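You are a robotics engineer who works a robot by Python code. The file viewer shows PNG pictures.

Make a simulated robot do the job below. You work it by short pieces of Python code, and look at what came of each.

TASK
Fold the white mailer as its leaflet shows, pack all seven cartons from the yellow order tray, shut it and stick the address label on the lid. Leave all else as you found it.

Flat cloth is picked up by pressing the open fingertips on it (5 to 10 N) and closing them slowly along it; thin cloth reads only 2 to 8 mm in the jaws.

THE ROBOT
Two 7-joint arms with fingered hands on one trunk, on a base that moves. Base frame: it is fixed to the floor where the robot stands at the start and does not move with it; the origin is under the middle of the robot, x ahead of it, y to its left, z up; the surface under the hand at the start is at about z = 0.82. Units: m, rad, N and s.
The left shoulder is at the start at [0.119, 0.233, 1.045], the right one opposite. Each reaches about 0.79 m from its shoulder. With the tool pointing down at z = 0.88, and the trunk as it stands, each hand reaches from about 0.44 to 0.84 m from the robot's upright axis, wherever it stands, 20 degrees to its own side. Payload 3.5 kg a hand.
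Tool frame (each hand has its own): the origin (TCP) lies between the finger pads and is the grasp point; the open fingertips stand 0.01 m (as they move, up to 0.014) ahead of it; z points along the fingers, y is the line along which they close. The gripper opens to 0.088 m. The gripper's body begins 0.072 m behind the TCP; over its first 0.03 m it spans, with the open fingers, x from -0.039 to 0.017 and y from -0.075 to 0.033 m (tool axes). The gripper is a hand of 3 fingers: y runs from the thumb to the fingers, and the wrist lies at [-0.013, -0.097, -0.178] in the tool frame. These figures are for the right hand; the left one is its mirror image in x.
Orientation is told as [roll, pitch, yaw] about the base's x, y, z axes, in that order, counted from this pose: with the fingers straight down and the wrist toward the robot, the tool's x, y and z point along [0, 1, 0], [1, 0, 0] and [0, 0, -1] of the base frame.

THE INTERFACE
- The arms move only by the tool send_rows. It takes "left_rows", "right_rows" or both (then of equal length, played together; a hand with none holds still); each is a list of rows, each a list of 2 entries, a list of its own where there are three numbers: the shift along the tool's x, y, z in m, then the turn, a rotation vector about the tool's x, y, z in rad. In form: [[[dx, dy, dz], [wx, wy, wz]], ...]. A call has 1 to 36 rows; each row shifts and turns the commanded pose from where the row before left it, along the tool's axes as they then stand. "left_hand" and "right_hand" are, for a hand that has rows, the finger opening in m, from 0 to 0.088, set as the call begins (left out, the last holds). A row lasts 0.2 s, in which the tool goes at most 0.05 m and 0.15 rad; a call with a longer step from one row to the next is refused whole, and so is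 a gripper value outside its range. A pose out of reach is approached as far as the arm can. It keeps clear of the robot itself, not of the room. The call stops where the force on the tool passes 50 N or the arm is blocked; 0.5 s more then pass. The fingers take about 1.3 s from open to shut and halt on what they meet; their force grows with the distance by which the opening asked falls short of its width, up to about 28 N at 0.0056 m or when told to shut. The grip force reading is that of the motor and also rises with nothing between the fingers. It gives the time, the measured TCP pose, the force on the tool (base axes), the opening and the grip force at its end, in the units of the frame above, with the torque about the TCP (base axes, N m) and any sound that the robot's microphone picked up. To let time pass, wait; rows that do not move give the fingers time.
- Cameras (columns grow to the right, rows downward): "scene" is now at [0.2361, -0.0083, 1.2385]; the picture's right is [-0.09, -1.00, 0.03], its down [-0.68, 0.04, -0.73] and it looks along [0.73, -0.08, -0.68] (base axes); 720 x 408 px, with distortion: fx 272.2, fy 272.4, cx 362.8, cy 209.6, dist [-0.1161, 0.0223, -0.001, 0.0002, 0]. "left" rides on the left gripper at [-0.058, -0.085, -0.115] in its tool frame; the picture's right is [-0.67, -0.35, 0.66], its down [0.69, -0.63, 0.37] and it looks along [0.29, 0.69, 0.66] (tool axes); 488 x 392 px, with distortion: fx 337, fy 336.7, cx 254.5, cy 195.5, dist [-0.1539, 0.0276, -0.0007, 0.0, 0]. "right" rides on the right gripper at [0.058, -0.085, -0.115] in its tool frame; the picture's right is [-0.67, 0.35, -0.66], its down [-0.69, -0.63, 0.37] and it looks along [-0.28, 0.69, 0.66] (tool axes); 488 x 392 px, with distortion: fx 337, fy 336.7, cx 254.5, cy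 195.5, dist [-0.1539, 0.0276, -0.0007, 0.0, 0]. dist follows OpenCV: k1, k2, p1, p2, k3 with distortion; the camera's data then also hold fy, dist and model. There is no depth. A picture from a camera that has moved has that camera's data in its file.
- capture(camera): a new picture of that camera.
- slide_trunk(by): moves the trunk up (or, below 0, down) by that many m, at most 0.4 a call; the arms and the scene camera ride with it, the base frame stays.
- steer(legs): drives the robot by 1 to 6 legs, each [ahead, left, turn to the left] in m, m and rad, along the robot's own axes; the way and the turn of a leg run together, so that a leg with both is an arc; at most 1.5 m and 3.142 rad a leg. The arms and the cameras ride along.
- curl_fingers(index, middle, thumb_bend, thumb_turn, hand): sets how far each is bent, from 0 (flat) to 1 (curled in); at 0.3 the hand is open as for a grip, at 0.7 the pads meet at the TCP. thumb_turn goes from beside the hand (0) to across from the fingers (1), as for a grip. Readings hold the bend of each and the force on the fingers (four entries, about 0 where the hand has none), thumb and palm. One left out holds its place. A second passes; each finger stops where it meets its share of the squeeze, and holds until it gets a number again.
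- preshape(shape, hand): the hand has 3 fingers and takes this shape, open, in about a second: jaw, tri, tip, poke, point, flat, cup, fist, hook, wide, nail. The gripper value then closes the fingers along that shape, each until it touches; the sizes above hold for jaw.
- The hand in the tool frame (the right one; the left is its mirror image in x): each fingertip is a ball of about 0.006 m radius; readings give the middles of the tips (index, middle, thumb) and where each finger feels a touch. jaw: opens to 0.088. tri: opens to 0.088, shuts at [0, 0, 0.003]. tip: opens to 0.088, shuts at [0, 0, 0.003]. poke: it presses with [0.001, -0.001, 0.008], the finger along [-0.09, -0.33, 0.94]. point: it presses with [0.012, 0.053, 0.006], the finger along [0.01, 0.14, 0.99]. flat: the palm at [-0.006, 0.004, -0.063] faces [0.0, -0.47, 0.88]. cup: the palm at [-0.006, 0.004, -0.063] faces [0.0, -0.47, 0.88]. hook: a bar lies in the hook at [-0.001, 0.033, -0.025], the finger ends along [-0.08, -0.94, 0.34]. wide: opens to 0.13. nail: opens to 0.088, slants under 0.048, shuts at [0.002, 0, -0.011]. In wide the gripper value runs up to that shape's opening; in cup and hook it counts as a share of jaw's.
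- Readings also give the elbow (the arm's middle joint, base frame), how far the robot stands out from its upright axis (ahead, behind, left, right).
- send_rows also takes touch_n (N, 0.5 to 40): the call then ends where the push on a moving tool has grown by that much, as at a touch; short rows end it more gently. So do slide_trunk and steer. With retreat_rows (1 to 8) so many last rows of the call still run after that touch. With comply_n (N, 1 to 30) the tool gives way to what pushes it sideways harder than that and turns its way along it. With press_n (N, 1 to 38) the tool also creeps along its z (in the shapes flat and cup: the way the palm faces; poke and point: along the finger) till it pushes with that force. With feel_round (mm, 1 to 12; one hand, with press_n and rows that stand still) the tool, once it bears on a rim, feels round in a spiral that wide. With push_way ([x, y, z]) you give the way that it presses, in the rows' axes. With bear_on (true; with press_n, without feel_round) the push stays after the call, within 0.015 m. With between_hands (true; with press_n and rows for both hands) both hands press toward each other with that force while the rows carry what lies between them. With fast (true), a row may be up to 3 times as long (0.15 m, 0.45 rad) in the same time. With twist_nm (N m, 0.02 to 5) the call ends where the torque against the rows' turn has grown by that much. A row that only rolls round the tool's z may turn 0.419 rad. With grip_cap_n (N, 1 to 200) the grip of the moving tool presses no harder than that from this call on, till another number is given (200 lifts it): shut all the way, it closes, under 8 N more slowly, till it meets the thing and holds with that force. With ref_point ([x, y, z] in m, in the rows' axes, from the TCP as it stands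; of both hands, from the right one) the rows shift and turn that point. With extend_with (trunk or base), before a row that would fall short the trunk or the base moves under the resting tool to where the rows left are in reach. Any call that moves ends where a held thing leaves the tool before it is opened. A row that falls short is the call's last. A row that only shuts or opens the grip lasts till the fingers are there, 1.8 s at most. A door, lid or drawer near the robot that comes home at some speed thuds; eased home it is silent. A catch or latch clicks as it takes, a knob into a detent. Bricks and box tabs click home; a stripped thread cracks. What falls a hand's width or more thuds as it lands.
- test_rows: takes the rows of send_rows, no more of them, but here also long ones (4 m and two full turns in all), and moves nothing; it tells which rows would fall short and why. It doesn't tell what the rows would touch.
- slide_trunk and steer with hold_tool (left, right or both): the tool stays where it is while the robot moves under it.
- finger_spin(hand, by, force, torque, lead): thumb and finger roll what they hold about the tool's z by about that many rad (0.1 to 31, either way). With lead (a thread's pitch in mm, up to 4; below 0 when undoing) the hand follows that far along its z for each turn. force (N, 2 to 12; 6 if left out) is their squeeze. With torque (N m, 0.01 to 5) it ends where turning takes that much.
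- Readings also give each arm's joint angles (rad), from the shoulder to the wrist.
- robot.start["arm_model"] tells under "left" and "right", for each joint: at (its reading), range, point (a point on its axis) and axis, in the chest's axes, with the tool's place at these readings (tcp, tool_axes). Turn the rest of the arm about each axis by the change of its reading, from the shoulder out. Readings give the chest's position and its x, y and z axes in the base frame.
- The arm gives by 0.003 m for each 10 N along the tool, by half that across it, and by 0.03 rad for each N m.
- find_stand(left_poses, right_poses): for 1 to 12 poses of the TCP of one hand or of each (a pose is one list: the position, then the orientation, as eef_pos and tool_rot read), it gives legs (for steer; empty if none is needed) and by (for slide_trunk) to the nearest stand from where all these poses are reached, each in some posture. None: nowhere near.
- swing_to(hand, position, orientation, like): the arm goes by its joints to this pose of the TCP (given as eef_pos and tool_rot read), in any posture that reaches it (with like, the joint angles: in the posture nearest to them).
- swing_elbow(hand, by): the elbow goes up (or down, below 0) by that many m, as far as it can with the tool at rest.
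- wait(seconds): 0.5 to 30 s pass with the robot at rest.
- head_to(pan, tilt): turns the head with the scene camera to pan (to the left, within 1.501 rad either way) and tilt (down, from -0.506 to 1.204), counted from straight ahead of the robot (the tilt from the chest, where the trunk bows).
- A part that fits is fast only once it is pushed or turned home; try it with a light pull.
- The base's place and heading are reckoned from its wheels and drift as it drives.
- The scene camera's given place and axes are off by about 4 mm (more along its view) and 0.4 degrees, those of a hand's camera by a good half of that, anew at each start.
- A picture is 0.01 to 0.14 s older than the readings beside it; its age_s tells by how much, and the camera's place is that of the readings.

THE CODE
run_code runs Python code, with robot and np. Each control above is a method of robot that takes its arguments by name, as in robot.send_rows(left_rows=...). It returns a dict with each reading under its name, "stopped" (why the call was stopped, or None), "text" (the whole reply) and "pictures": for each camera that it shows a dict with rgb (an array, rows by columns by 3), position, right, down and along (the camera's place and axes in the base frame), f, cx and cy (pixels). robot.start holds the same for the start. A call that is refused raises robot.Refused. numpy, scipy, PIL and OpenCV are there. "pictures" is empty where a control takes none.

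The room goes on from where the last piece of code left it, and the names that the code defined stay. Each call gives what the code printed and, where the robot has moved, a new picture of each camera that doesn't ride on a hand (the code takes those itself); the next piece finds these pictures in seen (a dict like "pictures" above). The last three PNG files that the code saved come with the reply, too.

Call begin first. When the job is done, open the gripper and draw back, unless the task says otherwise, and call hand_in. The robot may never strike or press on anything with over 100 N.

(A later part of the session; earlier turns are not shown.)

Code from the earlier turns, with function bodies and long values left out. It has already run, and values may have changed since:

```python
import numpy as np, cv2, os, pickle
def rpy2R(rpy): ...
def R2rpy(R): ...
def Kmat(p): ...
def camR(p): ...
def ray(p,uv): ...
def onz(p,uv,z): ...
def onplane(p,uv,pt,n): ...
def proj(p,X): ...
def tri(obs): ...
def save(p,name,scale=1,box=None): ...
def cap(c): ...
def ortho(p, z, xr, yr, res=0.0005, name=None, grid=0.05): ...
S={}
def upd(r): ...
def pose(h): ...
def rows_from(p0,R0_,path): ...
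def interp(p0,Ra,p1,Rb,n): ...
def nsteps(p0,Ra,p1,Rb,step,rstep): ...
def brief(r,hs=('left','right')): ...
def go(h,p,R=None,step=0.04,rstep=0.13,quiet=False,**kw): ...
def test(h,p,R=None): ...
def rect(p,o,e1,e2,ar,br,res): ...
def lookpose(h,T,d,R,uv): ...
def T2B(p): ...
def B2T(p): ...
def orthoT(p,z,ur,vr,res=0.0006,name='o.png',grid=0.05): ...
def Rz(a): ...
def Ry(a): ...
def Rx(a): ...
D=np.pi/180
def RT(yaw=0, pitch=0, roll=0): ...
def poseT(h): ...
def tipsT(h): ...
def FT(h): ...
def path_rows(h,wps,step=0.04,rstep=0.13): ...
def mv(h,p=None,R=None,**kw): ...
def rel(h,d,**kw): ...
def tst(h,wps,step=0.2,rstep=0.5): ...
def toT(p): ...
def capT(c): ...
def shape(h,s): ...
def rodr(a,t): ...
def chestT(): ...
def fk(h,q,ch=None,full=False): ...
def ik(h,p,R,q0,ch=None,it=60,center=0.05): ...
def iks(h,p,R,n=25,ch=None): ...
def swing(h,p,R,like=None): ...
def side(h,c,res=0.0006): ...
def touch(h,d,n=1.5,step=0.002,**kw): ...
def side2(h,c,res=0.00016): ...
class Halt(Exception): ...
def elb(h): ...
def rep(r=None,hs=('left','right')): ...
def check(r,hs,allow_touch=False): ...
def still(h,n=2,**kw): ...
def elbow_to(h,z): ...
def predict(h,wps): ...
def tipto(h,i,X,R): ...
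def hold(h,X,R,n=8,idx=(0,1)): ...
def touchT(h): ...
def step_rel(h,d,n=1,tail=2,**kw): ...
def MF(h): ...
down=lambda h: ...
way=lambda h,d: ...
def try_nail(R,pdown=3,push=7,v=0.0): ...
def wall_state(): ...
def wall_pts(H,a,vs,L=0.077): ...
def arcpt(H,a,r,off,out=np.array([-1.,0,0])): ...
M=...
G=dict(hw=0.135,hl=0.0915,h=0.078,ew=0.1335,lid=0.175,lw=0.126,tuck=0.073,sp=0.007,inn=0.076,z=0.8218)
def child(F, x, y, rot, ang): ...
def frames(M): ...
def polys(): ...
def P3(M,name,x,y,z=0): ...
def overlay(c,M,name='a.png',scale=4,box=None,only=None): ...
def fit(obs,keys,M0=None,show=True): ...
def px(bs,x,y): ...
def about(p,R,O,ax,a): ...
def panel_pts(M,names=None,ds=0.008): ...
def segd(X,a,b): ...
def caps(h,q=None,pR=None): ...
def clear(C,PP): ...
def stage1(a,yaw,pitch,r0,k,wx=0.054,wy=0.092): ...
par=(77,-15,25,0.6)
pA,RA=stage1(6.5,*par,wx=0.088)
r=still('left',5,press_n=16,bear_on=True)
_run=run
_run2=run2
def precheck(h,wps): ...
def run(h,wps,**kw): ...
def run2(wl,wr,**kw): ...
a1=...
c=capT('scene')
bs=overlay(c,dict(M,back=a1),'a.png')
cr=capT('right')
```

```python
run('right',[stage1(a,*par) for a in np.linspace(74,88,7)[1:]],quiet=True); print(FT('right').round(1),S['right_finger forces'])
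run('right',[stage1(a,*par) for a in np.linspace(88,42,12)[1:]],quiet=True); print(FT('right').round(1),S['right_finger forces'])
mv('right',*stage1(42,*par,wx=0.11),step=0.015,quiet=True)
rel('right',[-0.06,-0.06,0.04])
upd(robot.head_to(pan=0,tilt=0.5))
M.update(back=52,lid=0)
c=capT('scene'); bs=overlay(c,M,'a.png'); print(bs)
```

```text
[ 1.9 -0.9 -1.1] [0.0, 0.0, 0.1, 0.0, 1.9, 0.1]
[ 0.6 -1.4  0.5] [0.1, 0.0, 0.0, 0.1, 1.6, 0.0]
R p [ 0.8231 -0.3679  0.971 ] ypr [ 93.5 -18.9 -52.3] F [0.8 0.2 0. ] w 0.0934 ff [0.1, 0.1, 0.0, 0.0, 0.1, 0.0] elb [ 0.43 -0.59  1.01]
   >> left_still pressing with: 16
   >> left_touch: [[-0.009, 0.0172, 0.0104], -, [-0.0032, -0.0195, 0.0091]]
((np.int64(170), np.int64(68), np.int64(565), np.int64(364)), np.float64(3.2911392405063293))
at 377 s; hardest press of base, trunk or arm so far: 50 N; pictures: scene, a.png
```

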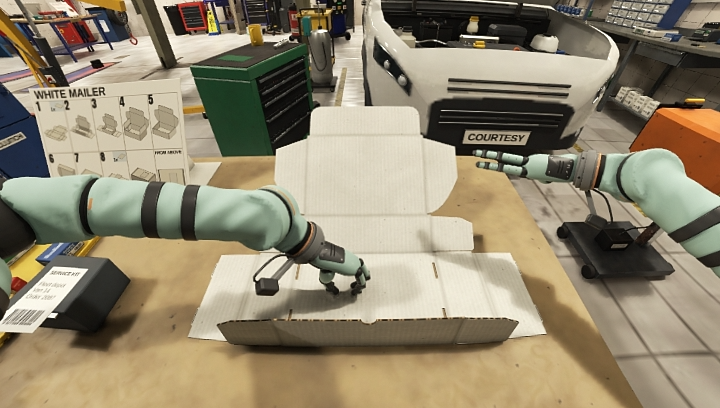

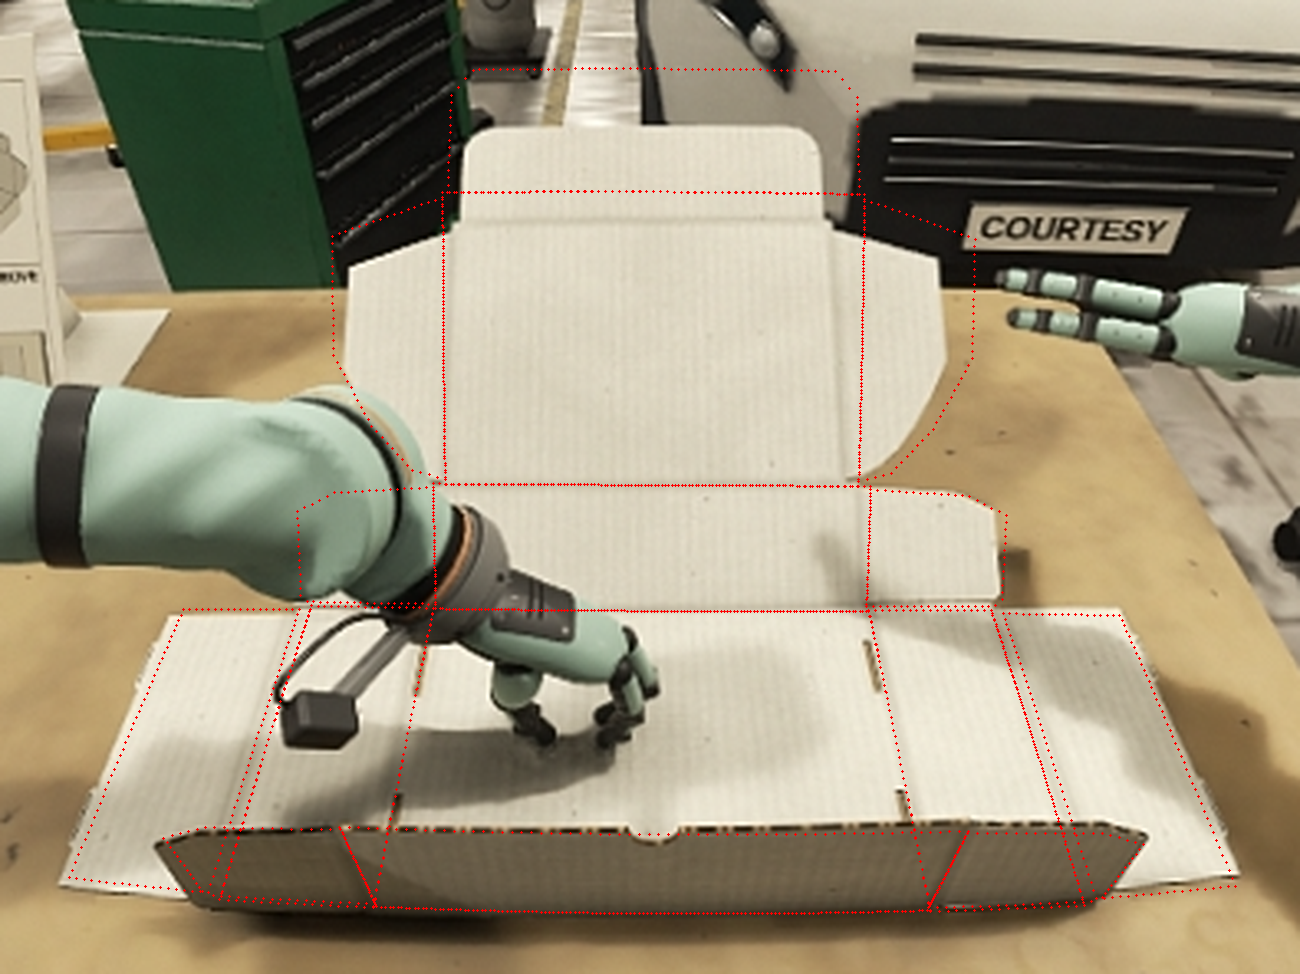

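```python
ob=[(c,'iL',(.076,.0865),px(bs,60,886)),(c,'iL',(.076,-.0865),px(bs,170,610)),(c,'iR',(.076,-.0865),px(bs,1240,876)),(c,'iR',(.076,.0865),px(bs,1120,609)),
 (c,'wL',(.068,-.15),px(bs,349,268)),(c,'wR',(.068,.15),px(bs,938,258)),(c,'lid',(.175,0),px(bs,643,219)),(c,'lid',(0,0),px(bs,648,484))]
M=fit(ob,['u','v','yaw','back','wR'])
Hb=P3(M,'back',0,0); ax=frames(M)['back'][1][:,1]
def caps_f(h,p,R,tips):
    sx=1 if h=='right' else -1; T=lambda x,y,z:p+R@np.array([sx*x,y,z]); tp=p+np.array(tips)@R.T
    return {'idx':(T(.008,.029,-.061),tp[0],0.007),'mid':(T(-.012,.033,-.072),tp[1],0.007),'thb':(T(0,-.022,-.075),T(0,-.034,-.036),0.013),'tht':(T(0,-.034,-.036),tp[2],0.007)}
jt=np.array([[0.005,0.036,0.003],[-0.009,0.036,0.003],[0,-0.036,0.002]])
def mkR(z,y):
    z=np.array(z,float); z/=np.linalg.norm(z); y=np.array(y,float); y-=z*(y@z); y/=np.linalg.norm(y); return np.c_[np.cross(y,z),y,z]
def stage2(a,tilt=20,k=0.45,wx=0.022,wy=0.08,tips=jt):
    m=dict(M,back=a,wR=0,lid=0); X=P3(m,'wR',wx,wy,-0.0075)
    b=(80+k*(a-90))*D
    R=mkR([0,np.cos(tilt*D),-np.sin(tilt*D)],[np.sin(b),0,-np.cos(b)])
    return X-R@tips[:2].mean(0),R
for tilt in(10,22):
  print(predict('right',[stage2(35,tilt,wx=0.10)]+[stage2(a,tilt) for a in(35,60,90,120,145)]))
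  for a in(35,45,90,120,145):
    p,R=stage2(a,tilt); m=dict(M,back=a,wR=0); C=caps('right',None,(p,R)); C.update(caps_f('right',p,R,jt))
    print(tilt,a,clear(C,panel_pts(m,['lid','wR','eBR','back','iR','sR','eFR','front'])))
```

```text
{'u': 0.6536, 'v': -0.0972, 'yaw': 0.3941, 'back': 38.2327, 'wR': 2.5304} res 2.1
{'elb': array([ 0.26, -0.59,  0.9 ]), 'zmin': np.float64(0.904), 'margin': 0.01, 'err': np.float64(0.0018), 'q': array([-0.02,  1.07, -0.09,  2.33,  2.41, -0.31, -0.01])}
10 35 {'wrist': (0.086, 'eBR'), 'flange': (0.067, 'wR'), 'cam': (0.133, 'wR'), 'camarm': (0.117, 'wR'), 'palm': (0.008, 'wR'), 'idx': (-0.006, 'wR'), 'mid': (-0.004, 'wR'), 'thb': (0.049, 'wR'), 'tht': (0.053, 'wR')}
10 45 {'wrist': (0.086, 'wR'), 'flange': (0.066, 'wR'), 'cam': (0.13, 'wR'), 'camarm': (0.117, 'wR'), 'palm': (0.008, 'wR'), 'idx': (-0.004, 'wR'), 'mid': (-0.004, 'wR'), 'thb': (0.049, 'wR'), 'tht': (0.055, 'wR')}
10 90 {'wrist': (0.081, 'wR'), 'flange': (0.062, 'wR'), 'cam': (0.102, 'wR'), 'camarm': (0.106, 'wR'), 'palm': (0.005, 'wR'), 'idx': (-0.003, 'wR'), 'mid': (-0.003, 'wR'), 'thb': (0.043, 'wR'), 'tht': (0.054, 'wR')}
10 120 {'wrist': (0.065, 'eFR'), 'flange': (0.054, 'wR'), 'cam': (0.087, 'wR'), 'camarm': (0.09, 'wR'), 'palm': (0.004, 'wR'), 'idx': (0.004, 'wR'), 'mid': (-0.002, 'wR'), 'thb': (0.033, 'wR'), 'tht': (0.044, 'wR')}
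10 145 {'wrist': (0.038, 'eFR'), 'flange': (0.022, 'eFR'), 'cam': (0.08, 'wR'), 'camarm': (0.077, 'eFR'), 'palm': (0.005, 'wR'), 'idx': (0.005, 'wR'), 'mid': (-0.004, 'wR'), 'thb': (0.009, 'eFR'), 'tht': (0.012, 'eFR')}
{'elb': array([ 0.36, -0.62,  1.11]), 'zmin': np.float64(1.011), 'margin': 0.06, 'err': np.float64(0.0), 'q': array([ 1.15,  1.8 , -1.51,  2.46,  1.36,  0.5 ,  0.79])}
22 35 {'wrist': (0.091, 'wR'), 'flange': (0.071, 'wR'), 'cam': (0.14, 'wR'), 'camarm': (0.123, 'wR'), 'palm': (0.013, 'wR'), 'idx': (-0.004, 'wR'), 'mid': (-0.004, 'wR'), 'thb': (0.055, 'wR'), 'tht': (0.051, 'wR')}
22 45 {'wrist': (0.09, 'wR'), 'flange': (0.071, 'wR'), 'cam': (0.135, 'wR'), 'camarm': (0.122, 'wR'), 'palm': (0.012, 'wR'), 'idx': (-0.003, 'wR'), 'mid': (-0.003, 'wR'), 'thb': (0.055, 'wR'), 'tht': (0.054, 'wR')}
22 90 {'wrist': (0.076, 'wR'), 'flange': (0.057, 'wR'), 'cam': (0.1, 'wR'), 'camarm': (0.098, 'wR'), 'palm': (0.001, 'wR'), 'idx': (-0.002, 'wR'), 'mid': (-0.003, 'wR'), 'thb': (0.041, 'wR'), 'tht': (0.055, 'wR')}
22 120 {'wrist': (0.06, 'wR'), 'flange': (0.044, 'wR'), 'cam': (0.083, 'wR'), 'camarm': (0.081, 'wR'), 'palm': (0.002, 'wR'), 'idx': (0.004, 'wR'), 'mid': (-0.002, 'wR'), 'thb': (0.025, 'wR'), 'tht': (0.04, 'wR')}
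22 145 {'wrist': (0.052, 'eFR'), 'flange': (0.038, 'wR'), 'cam': (0.078, 'wR'), 'camarm': (0.076, 'wR'), 'palm': (0.007, 'wR'), 'idx': (0.006, 'wR'), 'mid': (-0.004, 'wR'), 'thb': (0.012, 'wR'), 'tht': (0.013, 'eFR')}
at 377 s; hardest press of base, trunk or arm so far: 50 N; pictures: none, as the robot has not moved
```

```python
rel('left',[0,0,0.11],quiet=True)
r=upd(robot.steer(legs=[[-0.06,0,0]])); check(r,()); r=upd(robot.slide_trunk(by=0.03)); rep(r); print(chestT()[0])
jc=np.array([[-0.005,0.008,0.003],[0.009,0.008,0.003],[0,-0.009,0.002]])
for d,lat,pitch,yaw in[(0.055,0.11,-25,-90),(0.05,0.11,-28,-95),(0.045,0.115,-25,-95)]:
    R=RT(yaw,pitch); p=P3(M,'base',-G['hl']+d,lat,0.009); pr=predict('left',[(p+[0,0,0.1],R),(p,R)]); print(d,pr)
    for a in(120,136):
        C=caps('left',pr['q'],(p,R)); C.update(caps_f('left',p,R,jc))
        print('  ',a,clear(C,panel_pts(dict(M,back=a,lid=9),['lid','wL','eBL','back','tuck','iL','sL','eFL','front'])))
print(predict('right',[stage2(33,20,wx=0.10)]+[stage2(a,20) for a in(33,60,90,120,145)]))
```

```text
L p [ 0.5961 -0.0585  0.9656] ypr [-85.   -0.1  -0.5] F [-0.1 -0.3 -0.1] w 0.0206 ff [0.0, 0.0, 0.0, 0.0, 0.1, 0.0] elb [0.48 0.31 1.12]
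R p [ 0.7641 -0.3683  0.9987] ypr [ 93.6 -19.1 -52. ] F [ 0.5 -0.1  0.6] w 0.0933 ff [0.1, 0.1, 0.1, 0.0, 0.0, 0.1] elb [ 0.38 -0.56  0.97]
[ 0.1675 -0.0898  1.0946]
0.055 {'elb': array([0.41, 0.36, 0.98]), 'zmin': np.float64(0.976), 'margin': 0.37, 'err': np.float64(0.0), 'q': array([ 0.92,  0.99, -0.83,  1.69,  2.41, -1.03, -0.92])}
   120 {'upper': (0.21, 'iL'), 'fore': (0.031, 'wL'), 'wrist': (-0.001, 'wL'), 'flange': (0.01, 'wL'), 'cam': (0.007, 'eFL'), 'camarm': (0.016, 'eFL'), 'palm': (0.033, 'front'), 'idx': (0.028, 'sL'), 'mid': (0.028, 'sL'), 'thb': (0.015, 'sL'), 'tht': (0.006, 'sL')}
   136 {'upper': (0.21, 'iL'), 'fore': (0.033, 'wL'), 'wrist': (-0.016, 'wL'), 'flange': (-0.027, 'wL'), 'cam': (0.007, 'eFL'), 'camarm': (0.016, 'eFL'), 'palm': (-0.006, 'wL'), 'idx': (0.021, 'lid'), 'mid': (0.001, 'lid'), 'thb': (0.015, 'sL'), 'tht': (0.006, 'sL')}
0.05 {'elb': array([0.41, 0.35, 0.97]), 'zmin': np.float64(0.967), 'margin': 0.25, 'err': np.float64(0.0), 'q': array([ 0.91,  0.96, -0.8 ,  1.62,  2.53, -1.15, -1.  ])}
   120 {'upper': (0.202, 'iL'), 'fore': (0.038, 'wL'), 'wrist': (0.002, 'wL'), 'flange': (0.013, 'wL'), 'cam': (0.009, 'eFL'), 'camarm': (0.018, 'eFL'), 'palm': (0.029, 'front'), 'idx': (0.027, 'sL'), 'mid': (0.029, 'sL'), 'thb': (0.012, 'sL'), 'tht': (0.004, 'sL')}
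   136 {'upper': (0.202, 'iL'), 'fore': (0.041, 'wL'), 'wrist': (-0.012, 'wL'), 'flange': (-0.023, 'wL'), 'cam': (0.009, 'eFL'), 'camarm': (0.018, 'eFL'), 'palm': (-0.005, 'wL'), 'idx': (0.023, 'lid'), 'mid': (0.002, 'lid'), 'thb': (0.012, 'sL'), 'tht': (0.004, 'sL')}
0.045 {'elb': array([0.41, 0.36, 0.98]), 'zmin': np.float64(0.976), 'margin': 0.28, 'err': np.float64(0.0), 'q': array([ 0.92,  0.99, -0.83,  1.67,  2.49, -1.13, -0.96])}
   120 {'upper': (0.21, 'iL'), 'fore': (0.035, 'wL'), 'wrist': (0.002, 'wL'), 'flange': (0.012, 'wL'), 'cam': (0.014, 'eFL'), 'camarm': (0.022, 'eFL'), 'palm': (0.024, 'front'), 'idx': (0.023, 'sL'), 'mid': (0.024, 'sL'), 'thb': (0.014, 'sL'), 'tht': (0.003, 'sL')}
   136 {'upper': (0.21, 'iL'), 'fore': (0.037, 'wL'), 'wrist': (-0.012, 'wL'), 'flange': (-0.025, 'wL'), 'cam': (0.014, 'eFL'), 'camarm': (0.022, 'eFL'), 'palm': (-0.005, 'wL'), 'idx': (0.023, 'sL'), 'mid': (0.006, 'lid'), 'thb': (0.014, 'sL'), 'tht': (0.003, 'sL')}
{'elb': array([ 0.26, -0.59,  0.94]), 'zmin': np.float64(0.938), 'margin': 0.39, 'err': np.float64(0.0), 'q': array([ 0.24,  1.08, -0.27,  2.12,  2.05, -0.39,  0.33])}
at 380 s; hardest press of base, trunk or arm so far: 50 N; pictures: scene
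```

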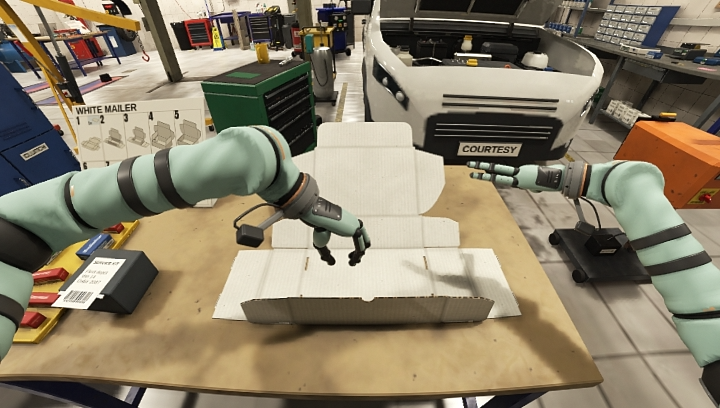

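```python
shape('left','flat'); upd(robot.curl_fingers(index=0.14,middle=0.12,hand='left')); upd(robot.wait(seconds=1)); jf=np.array(S['left_fingertips']); print(jf)
def caps_flat(h,p,R,tips):
    C=caps_f(h,p,R,tips); sx=1 if h=='right' else -1; T=lambda x,y,z:p+R@np.array([sx*x,y,z]); tp=p+np.array(tips)@R.T
    C['thb']=(T(.012,-.015,-.08),T(.022,.012,-.055),0.012); C['tht']=(T(.022,.012,-.055),tp[2],0.007); return C
for d,lat,pitch,yaw in[(0.06,0.12,-5,-90),(0.06,0.12,-12,-90),(0.055,0.12,-8,-97)]:
    R=RT(yaw,pitch); p=P3(M,'base',-G['hl']+d,lat,0.004)-R@jf[:2].mean(0); pr=predict('left',[(p+[0,0,0.1],R),(p,R)]); print(d,pr)
    for a in(136,):
        C=caps('left',pr['q'],(p,R)); C.update(caps_flat('left',p,R,jf))
        print('  ',a,clear(C,panel_pts(dict(M,back=a,lid=9),['lid','wL','eBL','back','tuck','iL','sL','eFL','front'])))
```

```text
[[-0.0073  0.0682 -0.0083]
 [ 0.0095  0.075  -0.0049]
 [-0.0345  0.0481 -0.0409]]
0.06 {'elb': array([0.41, 0.38, 1.03]), 'zmin': np.float64(1.031), 'margin': 0.41, 'err': np.float64(0.0), 'q': array([ 1.06,  1.16, -1.  ,  1.7 ,  2.3 , -1.14, -0.75])}
   136 {'upper': (0.239, 'tuck'), 'fore': (0.074, 'wL'), 'wrist': (0.028, 'wL'), 'flange': (0.015, 'wL'), 'cam': (0.059, 'eFL'), 'camarm': (0.06, 'wL'), 'palm': (0.006, 'wL'), 'idx': (0.005, 'sL'), 'mid': (0.009, 'sL'), 'thb': (0.022, 'eFL'), 'tht': (0.015, 'eFL')}
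0.06 {'elb': array([0.4 , 0.38, 1.01]), 'zmin': np.float64(1.011), 'margin': 0.34, 'err': np.float64(0.0), 'q': array([ 0.97,  1.13, -0.93,  1.65,  2.4 , -1.13, -0.9 ])}
   136 {'upper': (0.24, 'tuck'), 'fore': (0.081, 'wL'), 'wrist': (0.038, 'wL'), 'flange': (0.028, 'wL'), 'cam': (0.059, 'iL'), 'camarm': (0.065, 'eFL'), 'palm': (0.016, 'wL'), 'idx': (0.004, 'sL'), 'mid': (0.009, 'sL'), 'thb': (0.023, 'eFL'), 'tht': (0.016, 'eFL')}
0.055 {'elb': array([0.41, 0.37, 1.02]), 'zmin': np.float64(1.018), 'margin': 0.3, 'err': np.float64(0.0), 'q': array([ 1.05,  1.1 , -0.97,  1.59,  2.42, -1.27, -0.9 ])}
   136 {'upper': (0.235, 'tuck'), 'fore': (0.08, 'wL'), 'wrist': (0.032, 'wL'), 'flange': (0.02, 'wL'), 'cam': (0.066, 'eFL'), 'camarm': (0.065, 'wL'), 'palm': (0.009, 'wL'), 'idx': (0.005, 'sL'), 'mid': (0.01, 'sL'), 'thb': (0.026, 'eFL'), 'tht': (0.015, 'eFL')}
at 383 s; hardest press of base, trunk or arm so far: 50 N; pictures: scene
```

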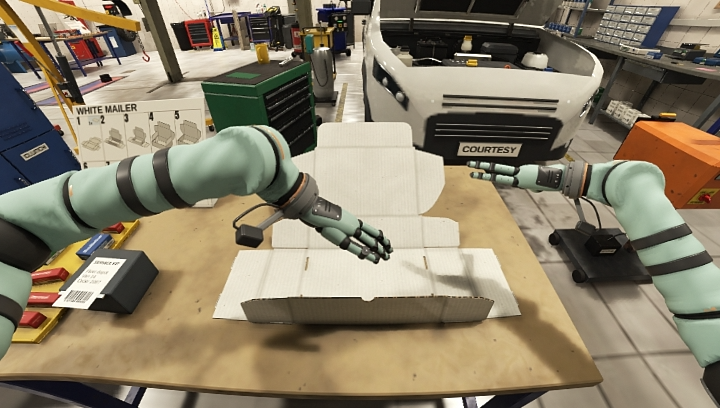

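```python
R=RT(-90,-10); X=P3(M,'base',-G['hl']+0.062,0.116,0.007)
mv('left',tipto('left',(0,1),X,R)+[0,0,0.11],R,quiet=True); elbow_to('left',1.17)
hold('left',X,R,12); print(touchT('left'))
shape('right','jaw'); still('right',4,right_hand=0.06); jt=np.array(S['right_fingertips']); print(jt)
elbow_to('right',1.06)
mv('right',*stage2(33,20,wx=0.10,tips=jt))
c=capT('scene'); bs=overlay(c,M,'a.png'); print(bs); cr=capT('right'); overlay(cr,M,'b.png');
```

```text
L p [0.6222 0.0882 0.8049] ypr [-90.4 -11.3  -0.2] F [-0.   3.3  8.9] w 0.0313 ff [3.7, 5.8, 0.1, 0.0, 0.1, 0.0] elb [0.42 0.38 1.07]
   >> left_mean force: [0.6, 1.77, 6.6]
   >> left_still pressing with: 12
   >> left_touch: [[-0.0084, 0.0686, -0.0044], [0.0083, 0.0769, -0.0034], -]
   >> right_mean force: [-0.14, -0.01, 0.17]
[array([0.6134, 0.0218, 0.8227]), array([0.6301, 0.0134, 0.8233]), None]
[[ 0.0047  0.0362  0.0035]
 [-0.009   0.0359  0.0029]
 [ 0.0003 -0.0371  0.0031]]
R p [ 0.856  -0.3181  0.9223] ypr [-12.9  31.4  66.3] F [0.  0.  0.5] w 0.0601 ff [0.1, 0.0, 0.1, 0.0, 0.1, 0.0] elb [ 0.48 -0.48  1.05]
   >> left_still pressing with: 12
   >> left_touch: [[-0.0063, 0.0766, -0.0135], [0.0085, 0.0865, -0.0116], -]
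((np.int64(194), np.int64(101), np.int64(539), np.int64(343)), np.float64(3.7681159420289854))
at 399 s; hardest press of base, trunk or arm so far: 50 N; pictures: scene, a.png, b.png
```

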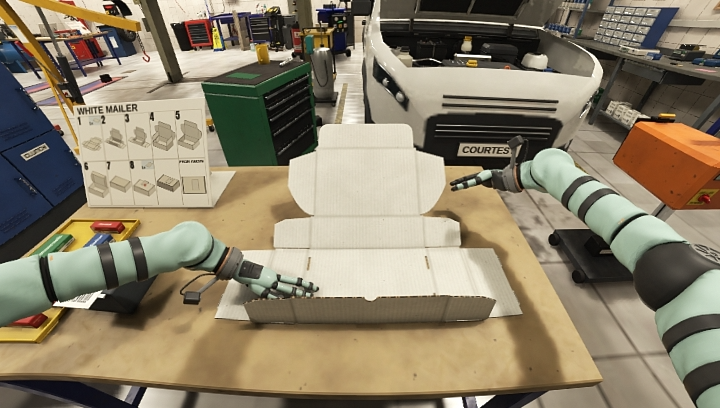

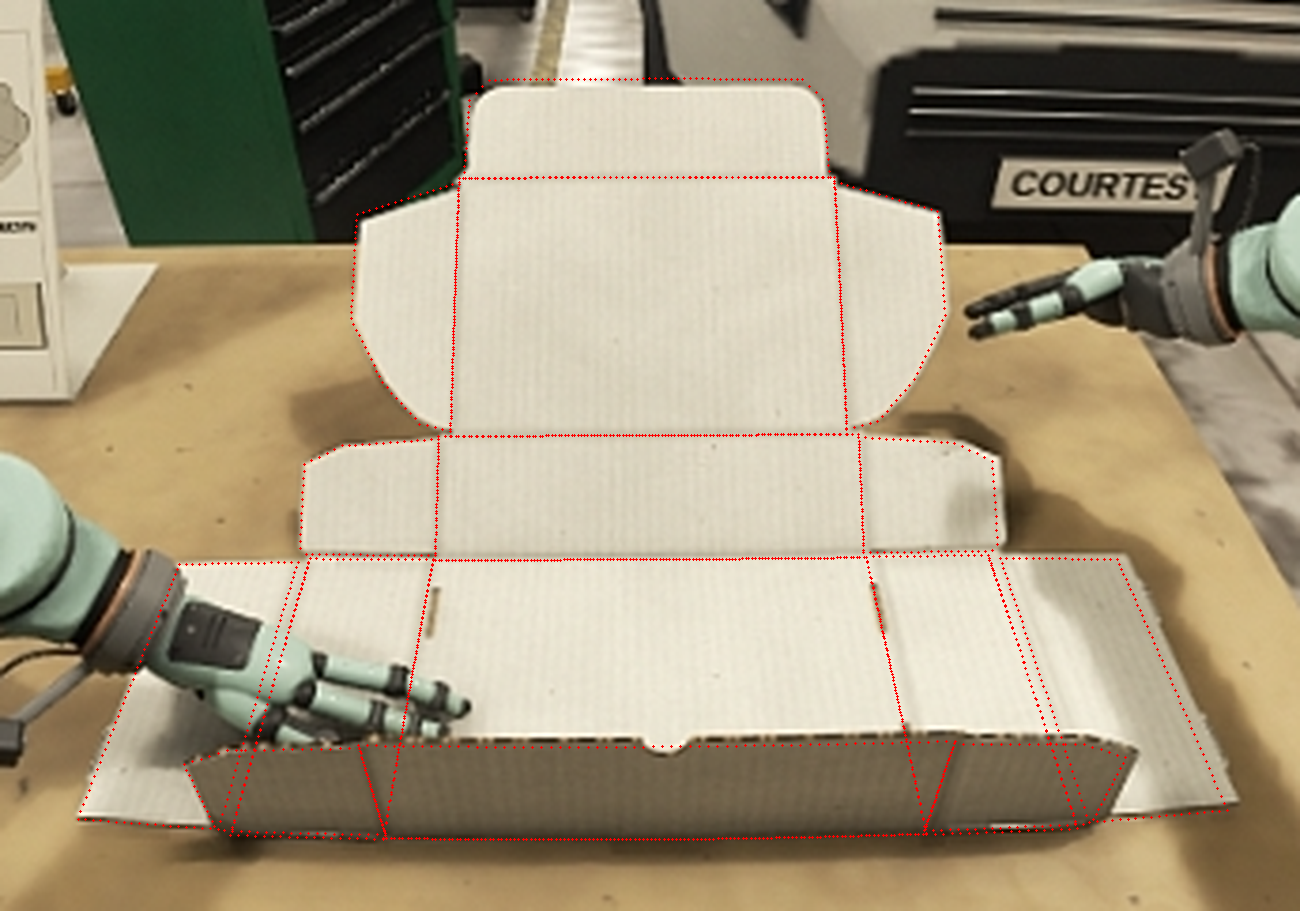

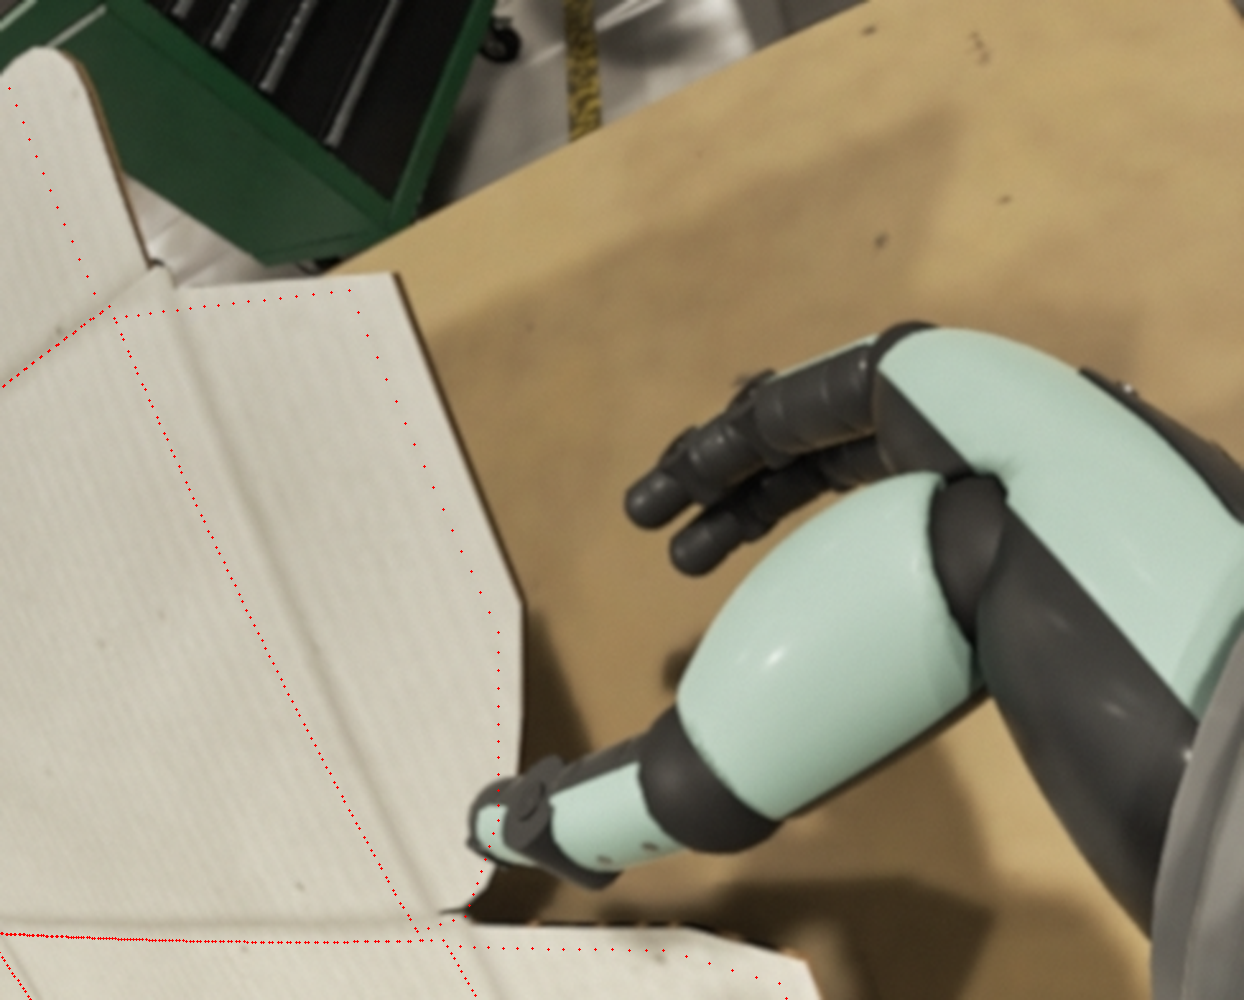

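```python
HB=((0,0),1000/392)
ob=[(c,'iL',(.076,.0865),px(bs,78,818)),(c,'iR',(.076,-.0865),px(bs,1239,802)),(c,'iR',(.076,.0865),px(bs,1126,554)),
 (c,'wL',(.068,-.15),px(bs,359,222)),(c,'wR',(.068,.15),px(bs,941,213)),(c,'eBL',(.086,-.06),px(bs,304,464)),(c,'eBR',(.086,.06),px(bs,1000,459)),
 (cr,'wR',(.068,.15),px(HB,395,274)),(cr,'wR',(.068,.078),px(HB,521,602)),(cr,'wR',(0,.172),px(HB,172,289)),(cr,'eBR',(.062,.072),px(HB,690,928)),(cr,'eBR',(.086,.06),px(HB,805,962))]
M=fit(ob,['u','v','yaw','back','lid','wR','eBR'])
for o in ob: print(o[1],o[2],(proj(o[0],P3(M,o[1],*o[2]))-o[3]).round(1))
overlay(cr,M,'b.png');
```

```text
{'u': 0.6554, 'v': -0.1031, 'yaw': 0.6693, 'back': 36.4548, 'lid': -1.894, 'wR': 5.5002, 'eBR': -0.4073} res 3.2
iL (0.076, 0.0865) [3.  0.2]
iR (0.076, -0.0865) [-0.9  0.5]
iR (0.076, 0.0865) [-0.7  0.2]
wL (0.068, -0.15) [ 2.4 -0.3]
wR (0.068, 0.15) [-0.5  0.2]
eBL (0.086, -0.06) [ 2.4 -0. ]
eBR (0.086, 0.06) [-0.6 -0.2]
wR (0.068, 0.15) [-0.7 -2.8]
wR (0.068, 0.078) [1.7 1.5]
wR (0, 0.172) [0.4 3.2]
eBR (0.062, 0.072) [-1.4 -0.1]
eBR (0.086, 0.06) [-0.9 -0.5]
at 399 s; hardest press of base, trunk or arm so far: 50 N; pictures: b.png
```

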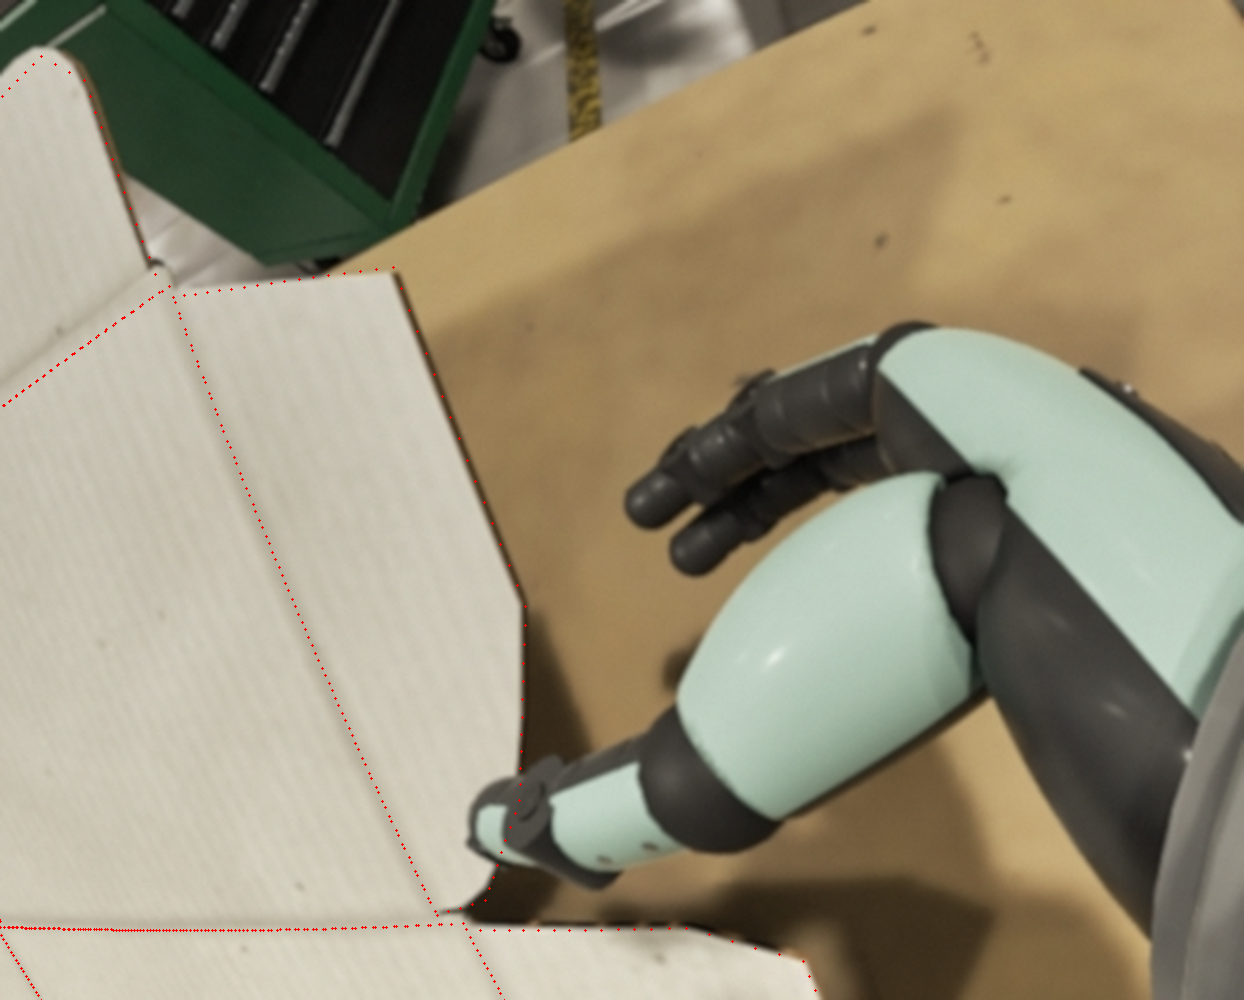

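```python
G['lid']=0.179; G['tuck']=0.070; M['v']=-0.1015
Hb=P3(M,'back',0,0)
mv('right',*stage2(29,20,wx=0.10,tips=jt),quiet=True); mv('right',*stage2(29,20,wx=0.026,tips=jt),step=0.012)
for a0,a1 in((29,45),(45,65),(65,85),(85,105),(105,120)):
    run('right',[stage2(a,20,wx=0.026,tips=jt) for a in np.linspace(a0,a1,8)[1:]],quiet=True); print(a1,FT('right').round(1),FT('left').round(1),S['right_finger forces'],touchT('right'))
    if max(S['right_finger forces'])<0.5 or max(S['right_finger forces'])>7: break
c=capT('scene'); bs=overlay(c,dict(M,back=a1-4,lid=7),'a.png'); print(bs)
overlay(capT('left'),dict(M,back=a1-4,lid=7),'b.png');
```

```text
R p [ 0.8626 -0.243   0.9144] ypr [-13.8  33.5  65.7] F [-0.3 -0.2 -0.4] w 0.0601 ff [0.3, 0.1, 0.0, 0.0, 0.0, 0.0] elb [ 0.49 -0.46  1.05]
   >> left_still pressing with: 12
   >> left_touch: [[-0.0075, 0.0782, -0.0155], [0.0086, 0.0892, -0.0147], -]
45 [ 1.6 -1.2 -0.2] [-0.7  3.6  9.4] [0.9, 0.1, 0.0, 0.1, 0.0, 0.0] [array([ 0.8599, -0.2955,  0.9596]), None, None]
65 [ 0.5 -0.8 -0.5] [0.1 1.1 6.7] [1.2, 0.1, 0.0, 0.1, 0.0, 0.0] [array([ 0.8182, -0.2954,  0.9941]), None, None]
85 [ 1.5 -1.1 -0.1] [-1.  -0.7  5.5] [1.4, 0.1, 0.1, 0.0, 0.0, 0.0] [array([ 0.7655, -0.2482,  0.9856]), None, None]
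105 [1.6 0.1 0. ] [-0.9 -0.   5.9] [0.6, 0.9, 0.0, 0.0, 0.1, 0.0] [array([ 0.7108, -0.2507,  0.9812]), array([ 0.7107, -0.2562,  0.9686]), None]
120 [ 1.7 -0.3  1.3] [-1.4 -0.5  6.4] [0.1, 1.6, 0.1, 0.1, 0.0, 0.1] [None, array([ 0.6733, -0.2536,  0.9558]), None]
((np.int64(196), np.int64(180), np.int64(540), np.int64(342)), np.float64(3.7790697674418605))
at 412 s; hardest press of base, trunk or arm so far: 50 N; pictures: scene, a.png, b.png
```

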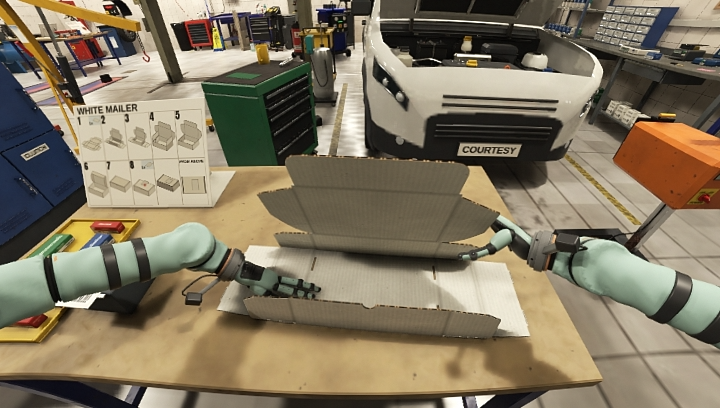

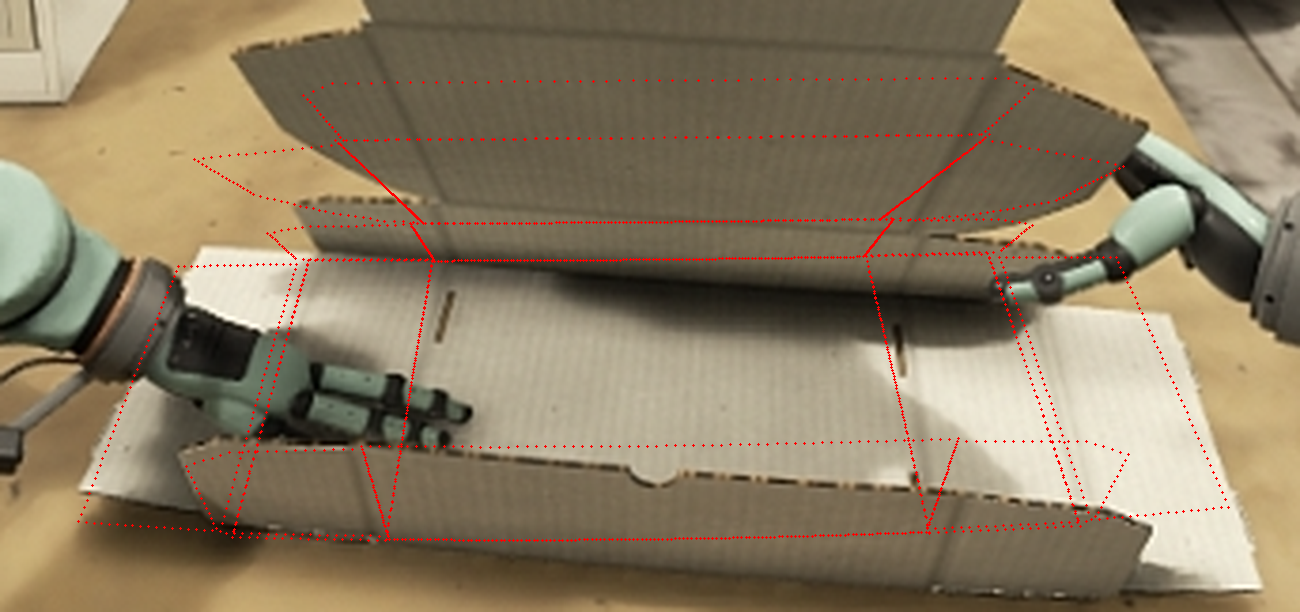

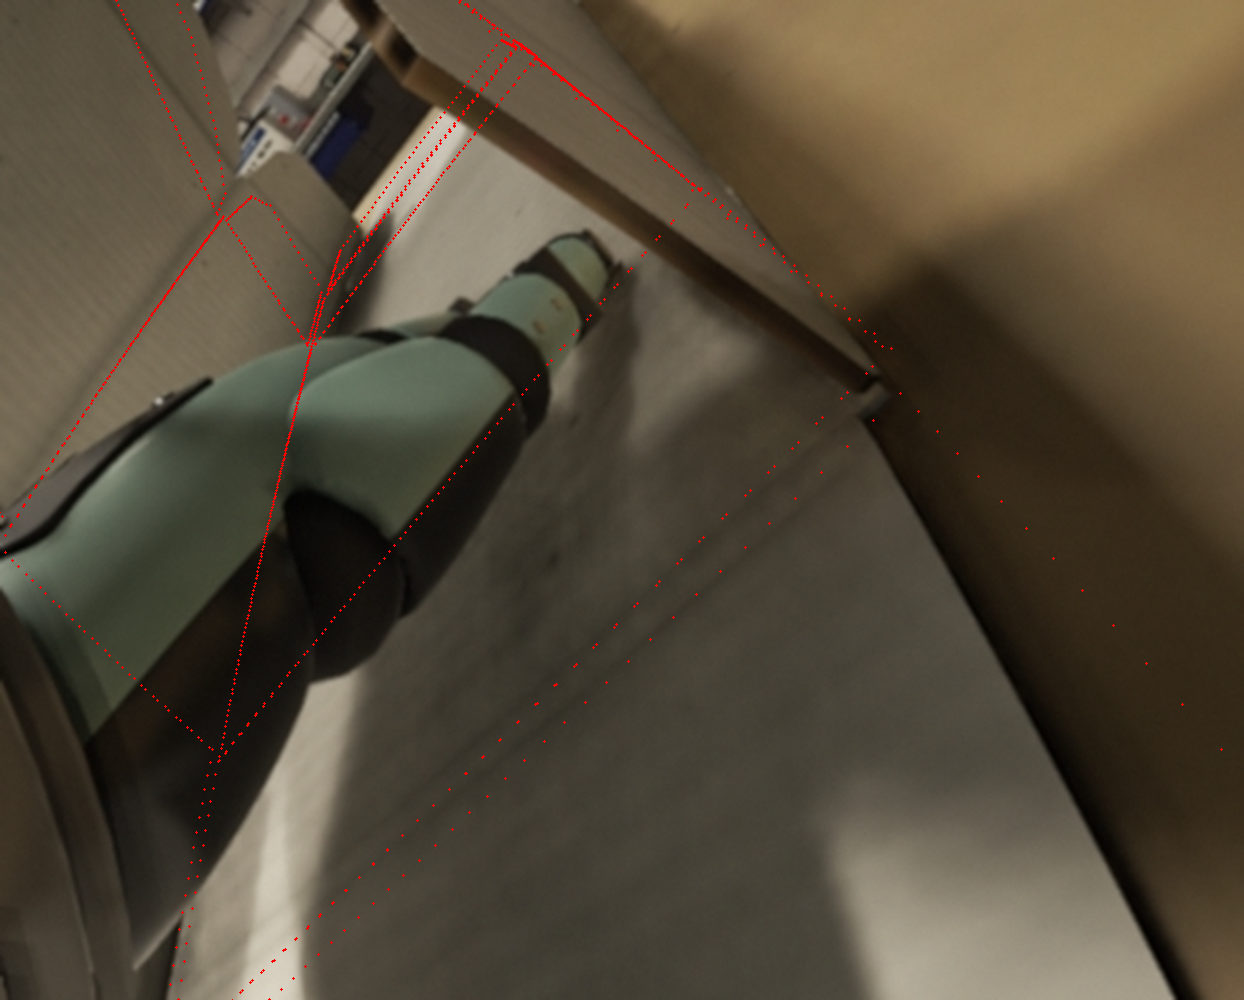

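```python
rep(); 
run('right',[stage2(a,20,wx=0.026,tips=jt) for a in np.linspace(120,72,12)[1:]],quiet=True); print(S['right_finger forces'])
rel('left',[0,0.0,0.035],quiet=True,step=0.01); rel('left',[0.0,0.09,0.06],quiet=True)
M.update(u=0.642,v=-0.098,yaw=-5.5,back=72,lid=0)
c=capT('scene'); bs=overlay(c,M,'a.png'); print(bs); cr=capT('right'); overlay(cr,M,'b.png');
```

```text
L p [0.6213 0.0882 0.7875] ypr [-90.4 -10.8  -0.1] F [-1.4 -0.5  6.4] w 0.0313 ff [2.3, 3.6, 0.0, 0.0, 0.0, 0.1] elb [0.42 0.37 1.06]
R p [ 0.6412 -0.2547  0.9639] ypr [ 1.  -3.6 69.8] F [ 1.7 -0.3  1.3] w 0.0608 ff [0.1, 1.6, 0.1, 0.1, 0.0, 0.1] elb [ 0.32 -0.61  1.04]
[0.1, 0.0, 0.1, 0.0, 0.0, 1.1]
((np.int64(195), np.int64(81), np.int64(542), np.int64(358)), np.float64(3.6101083032490973))
at 418 s; hardest press of base, trunk or arm so far: 50 N; pictures: scene, a.png, b.png
```

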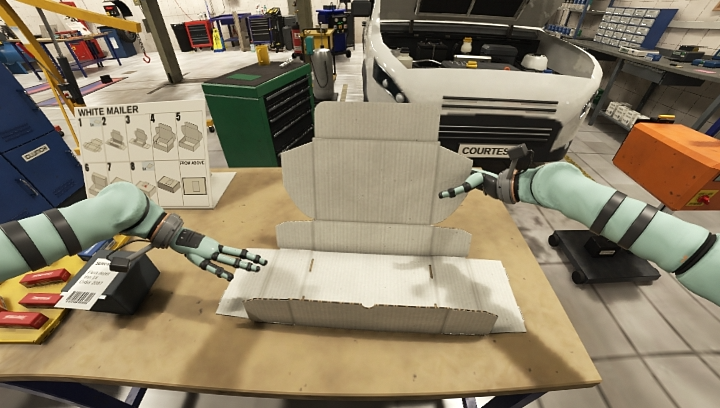

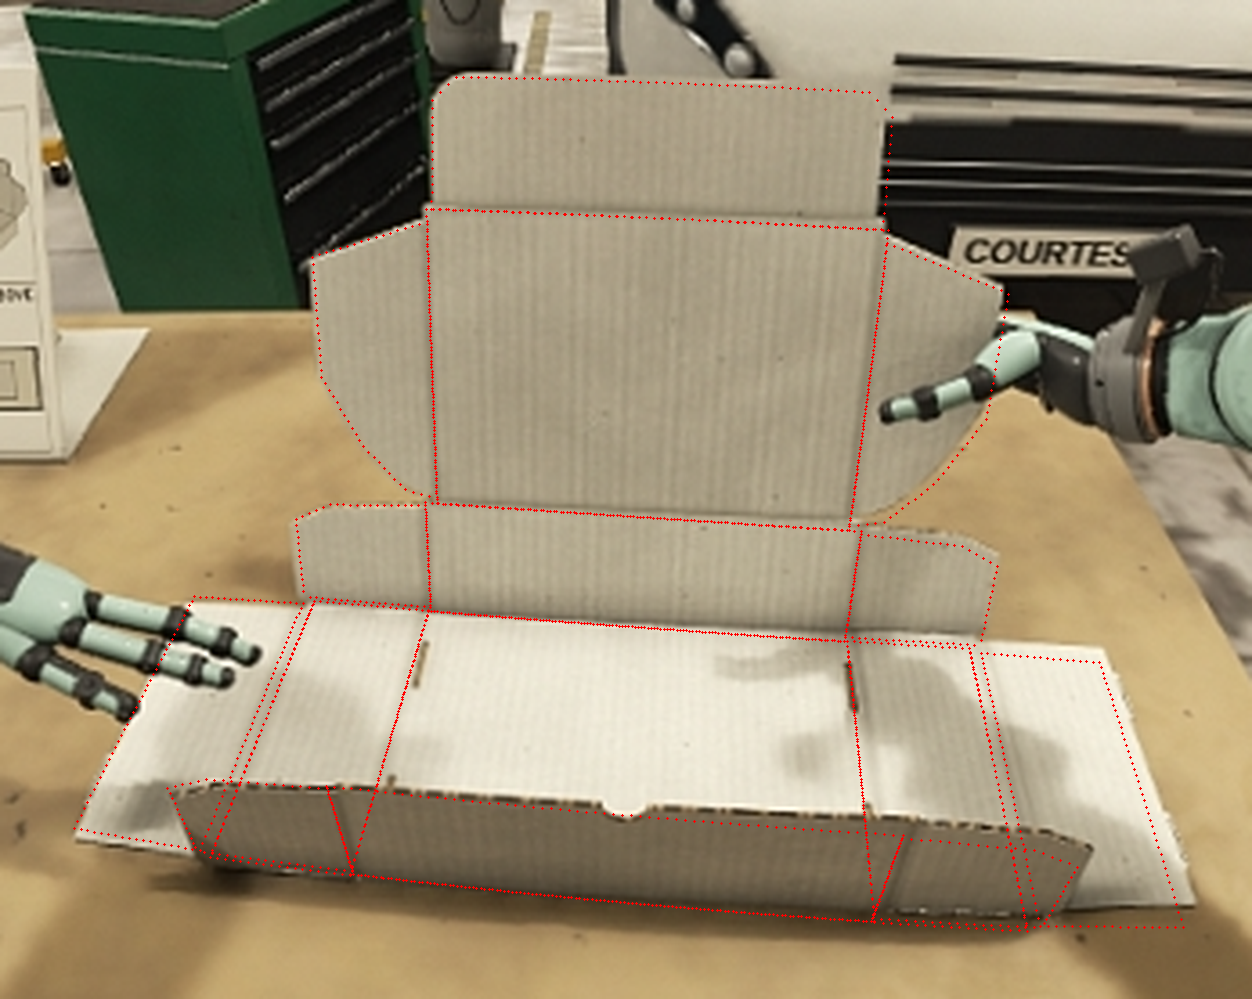

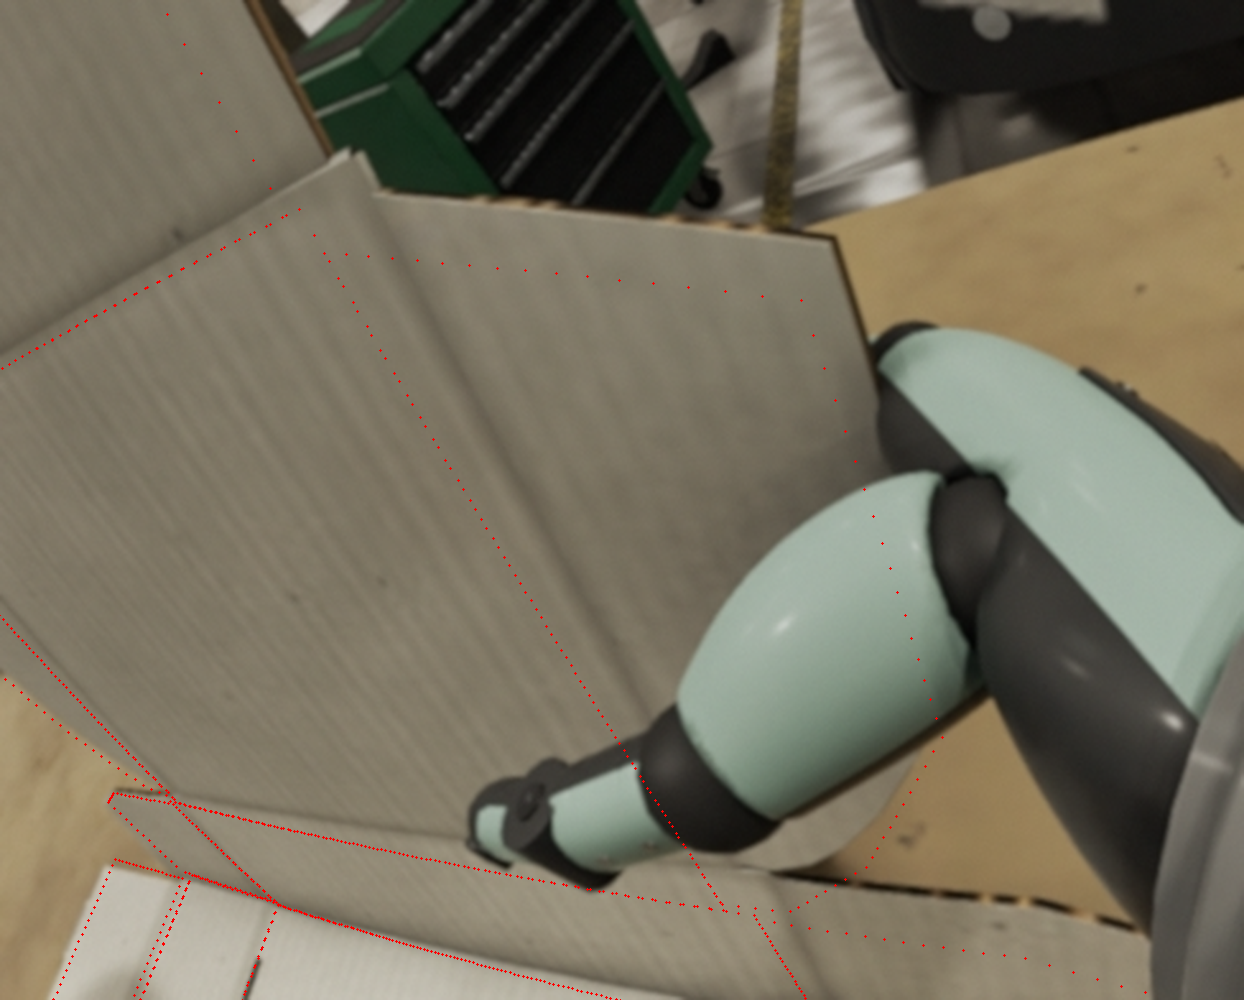

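```python
p,R=poseT('right'); mv('right',p-0.085*R[:,2],step=0.015)
shape('left','jaw'); still('left',6,left_hand=0.012)
c=capT('scene'); bs=overlay(c,M,'a.png'); print(bs); cr=capT('right'); overlay(cr,M,'b.png');
```

```text
R p [ 0.7695 -0.3307  1.0109] ypr [-5.8 16.4 69.1] F [-0.3 -0.1  0. ] w 0.0609 ff [0.0, 0.0, 0.0, 0.1, 0.0, 0.1] elb [ 0.4  -0.57  1.08]
((np.int64(195), np.int64(81), np.int64(542), np.int64(358)), np.float64(3.6101083032490973))
at 423 s; hardest press of base, trunk or arm so far: 50 N; pictures: scene, a.png, b.png
```

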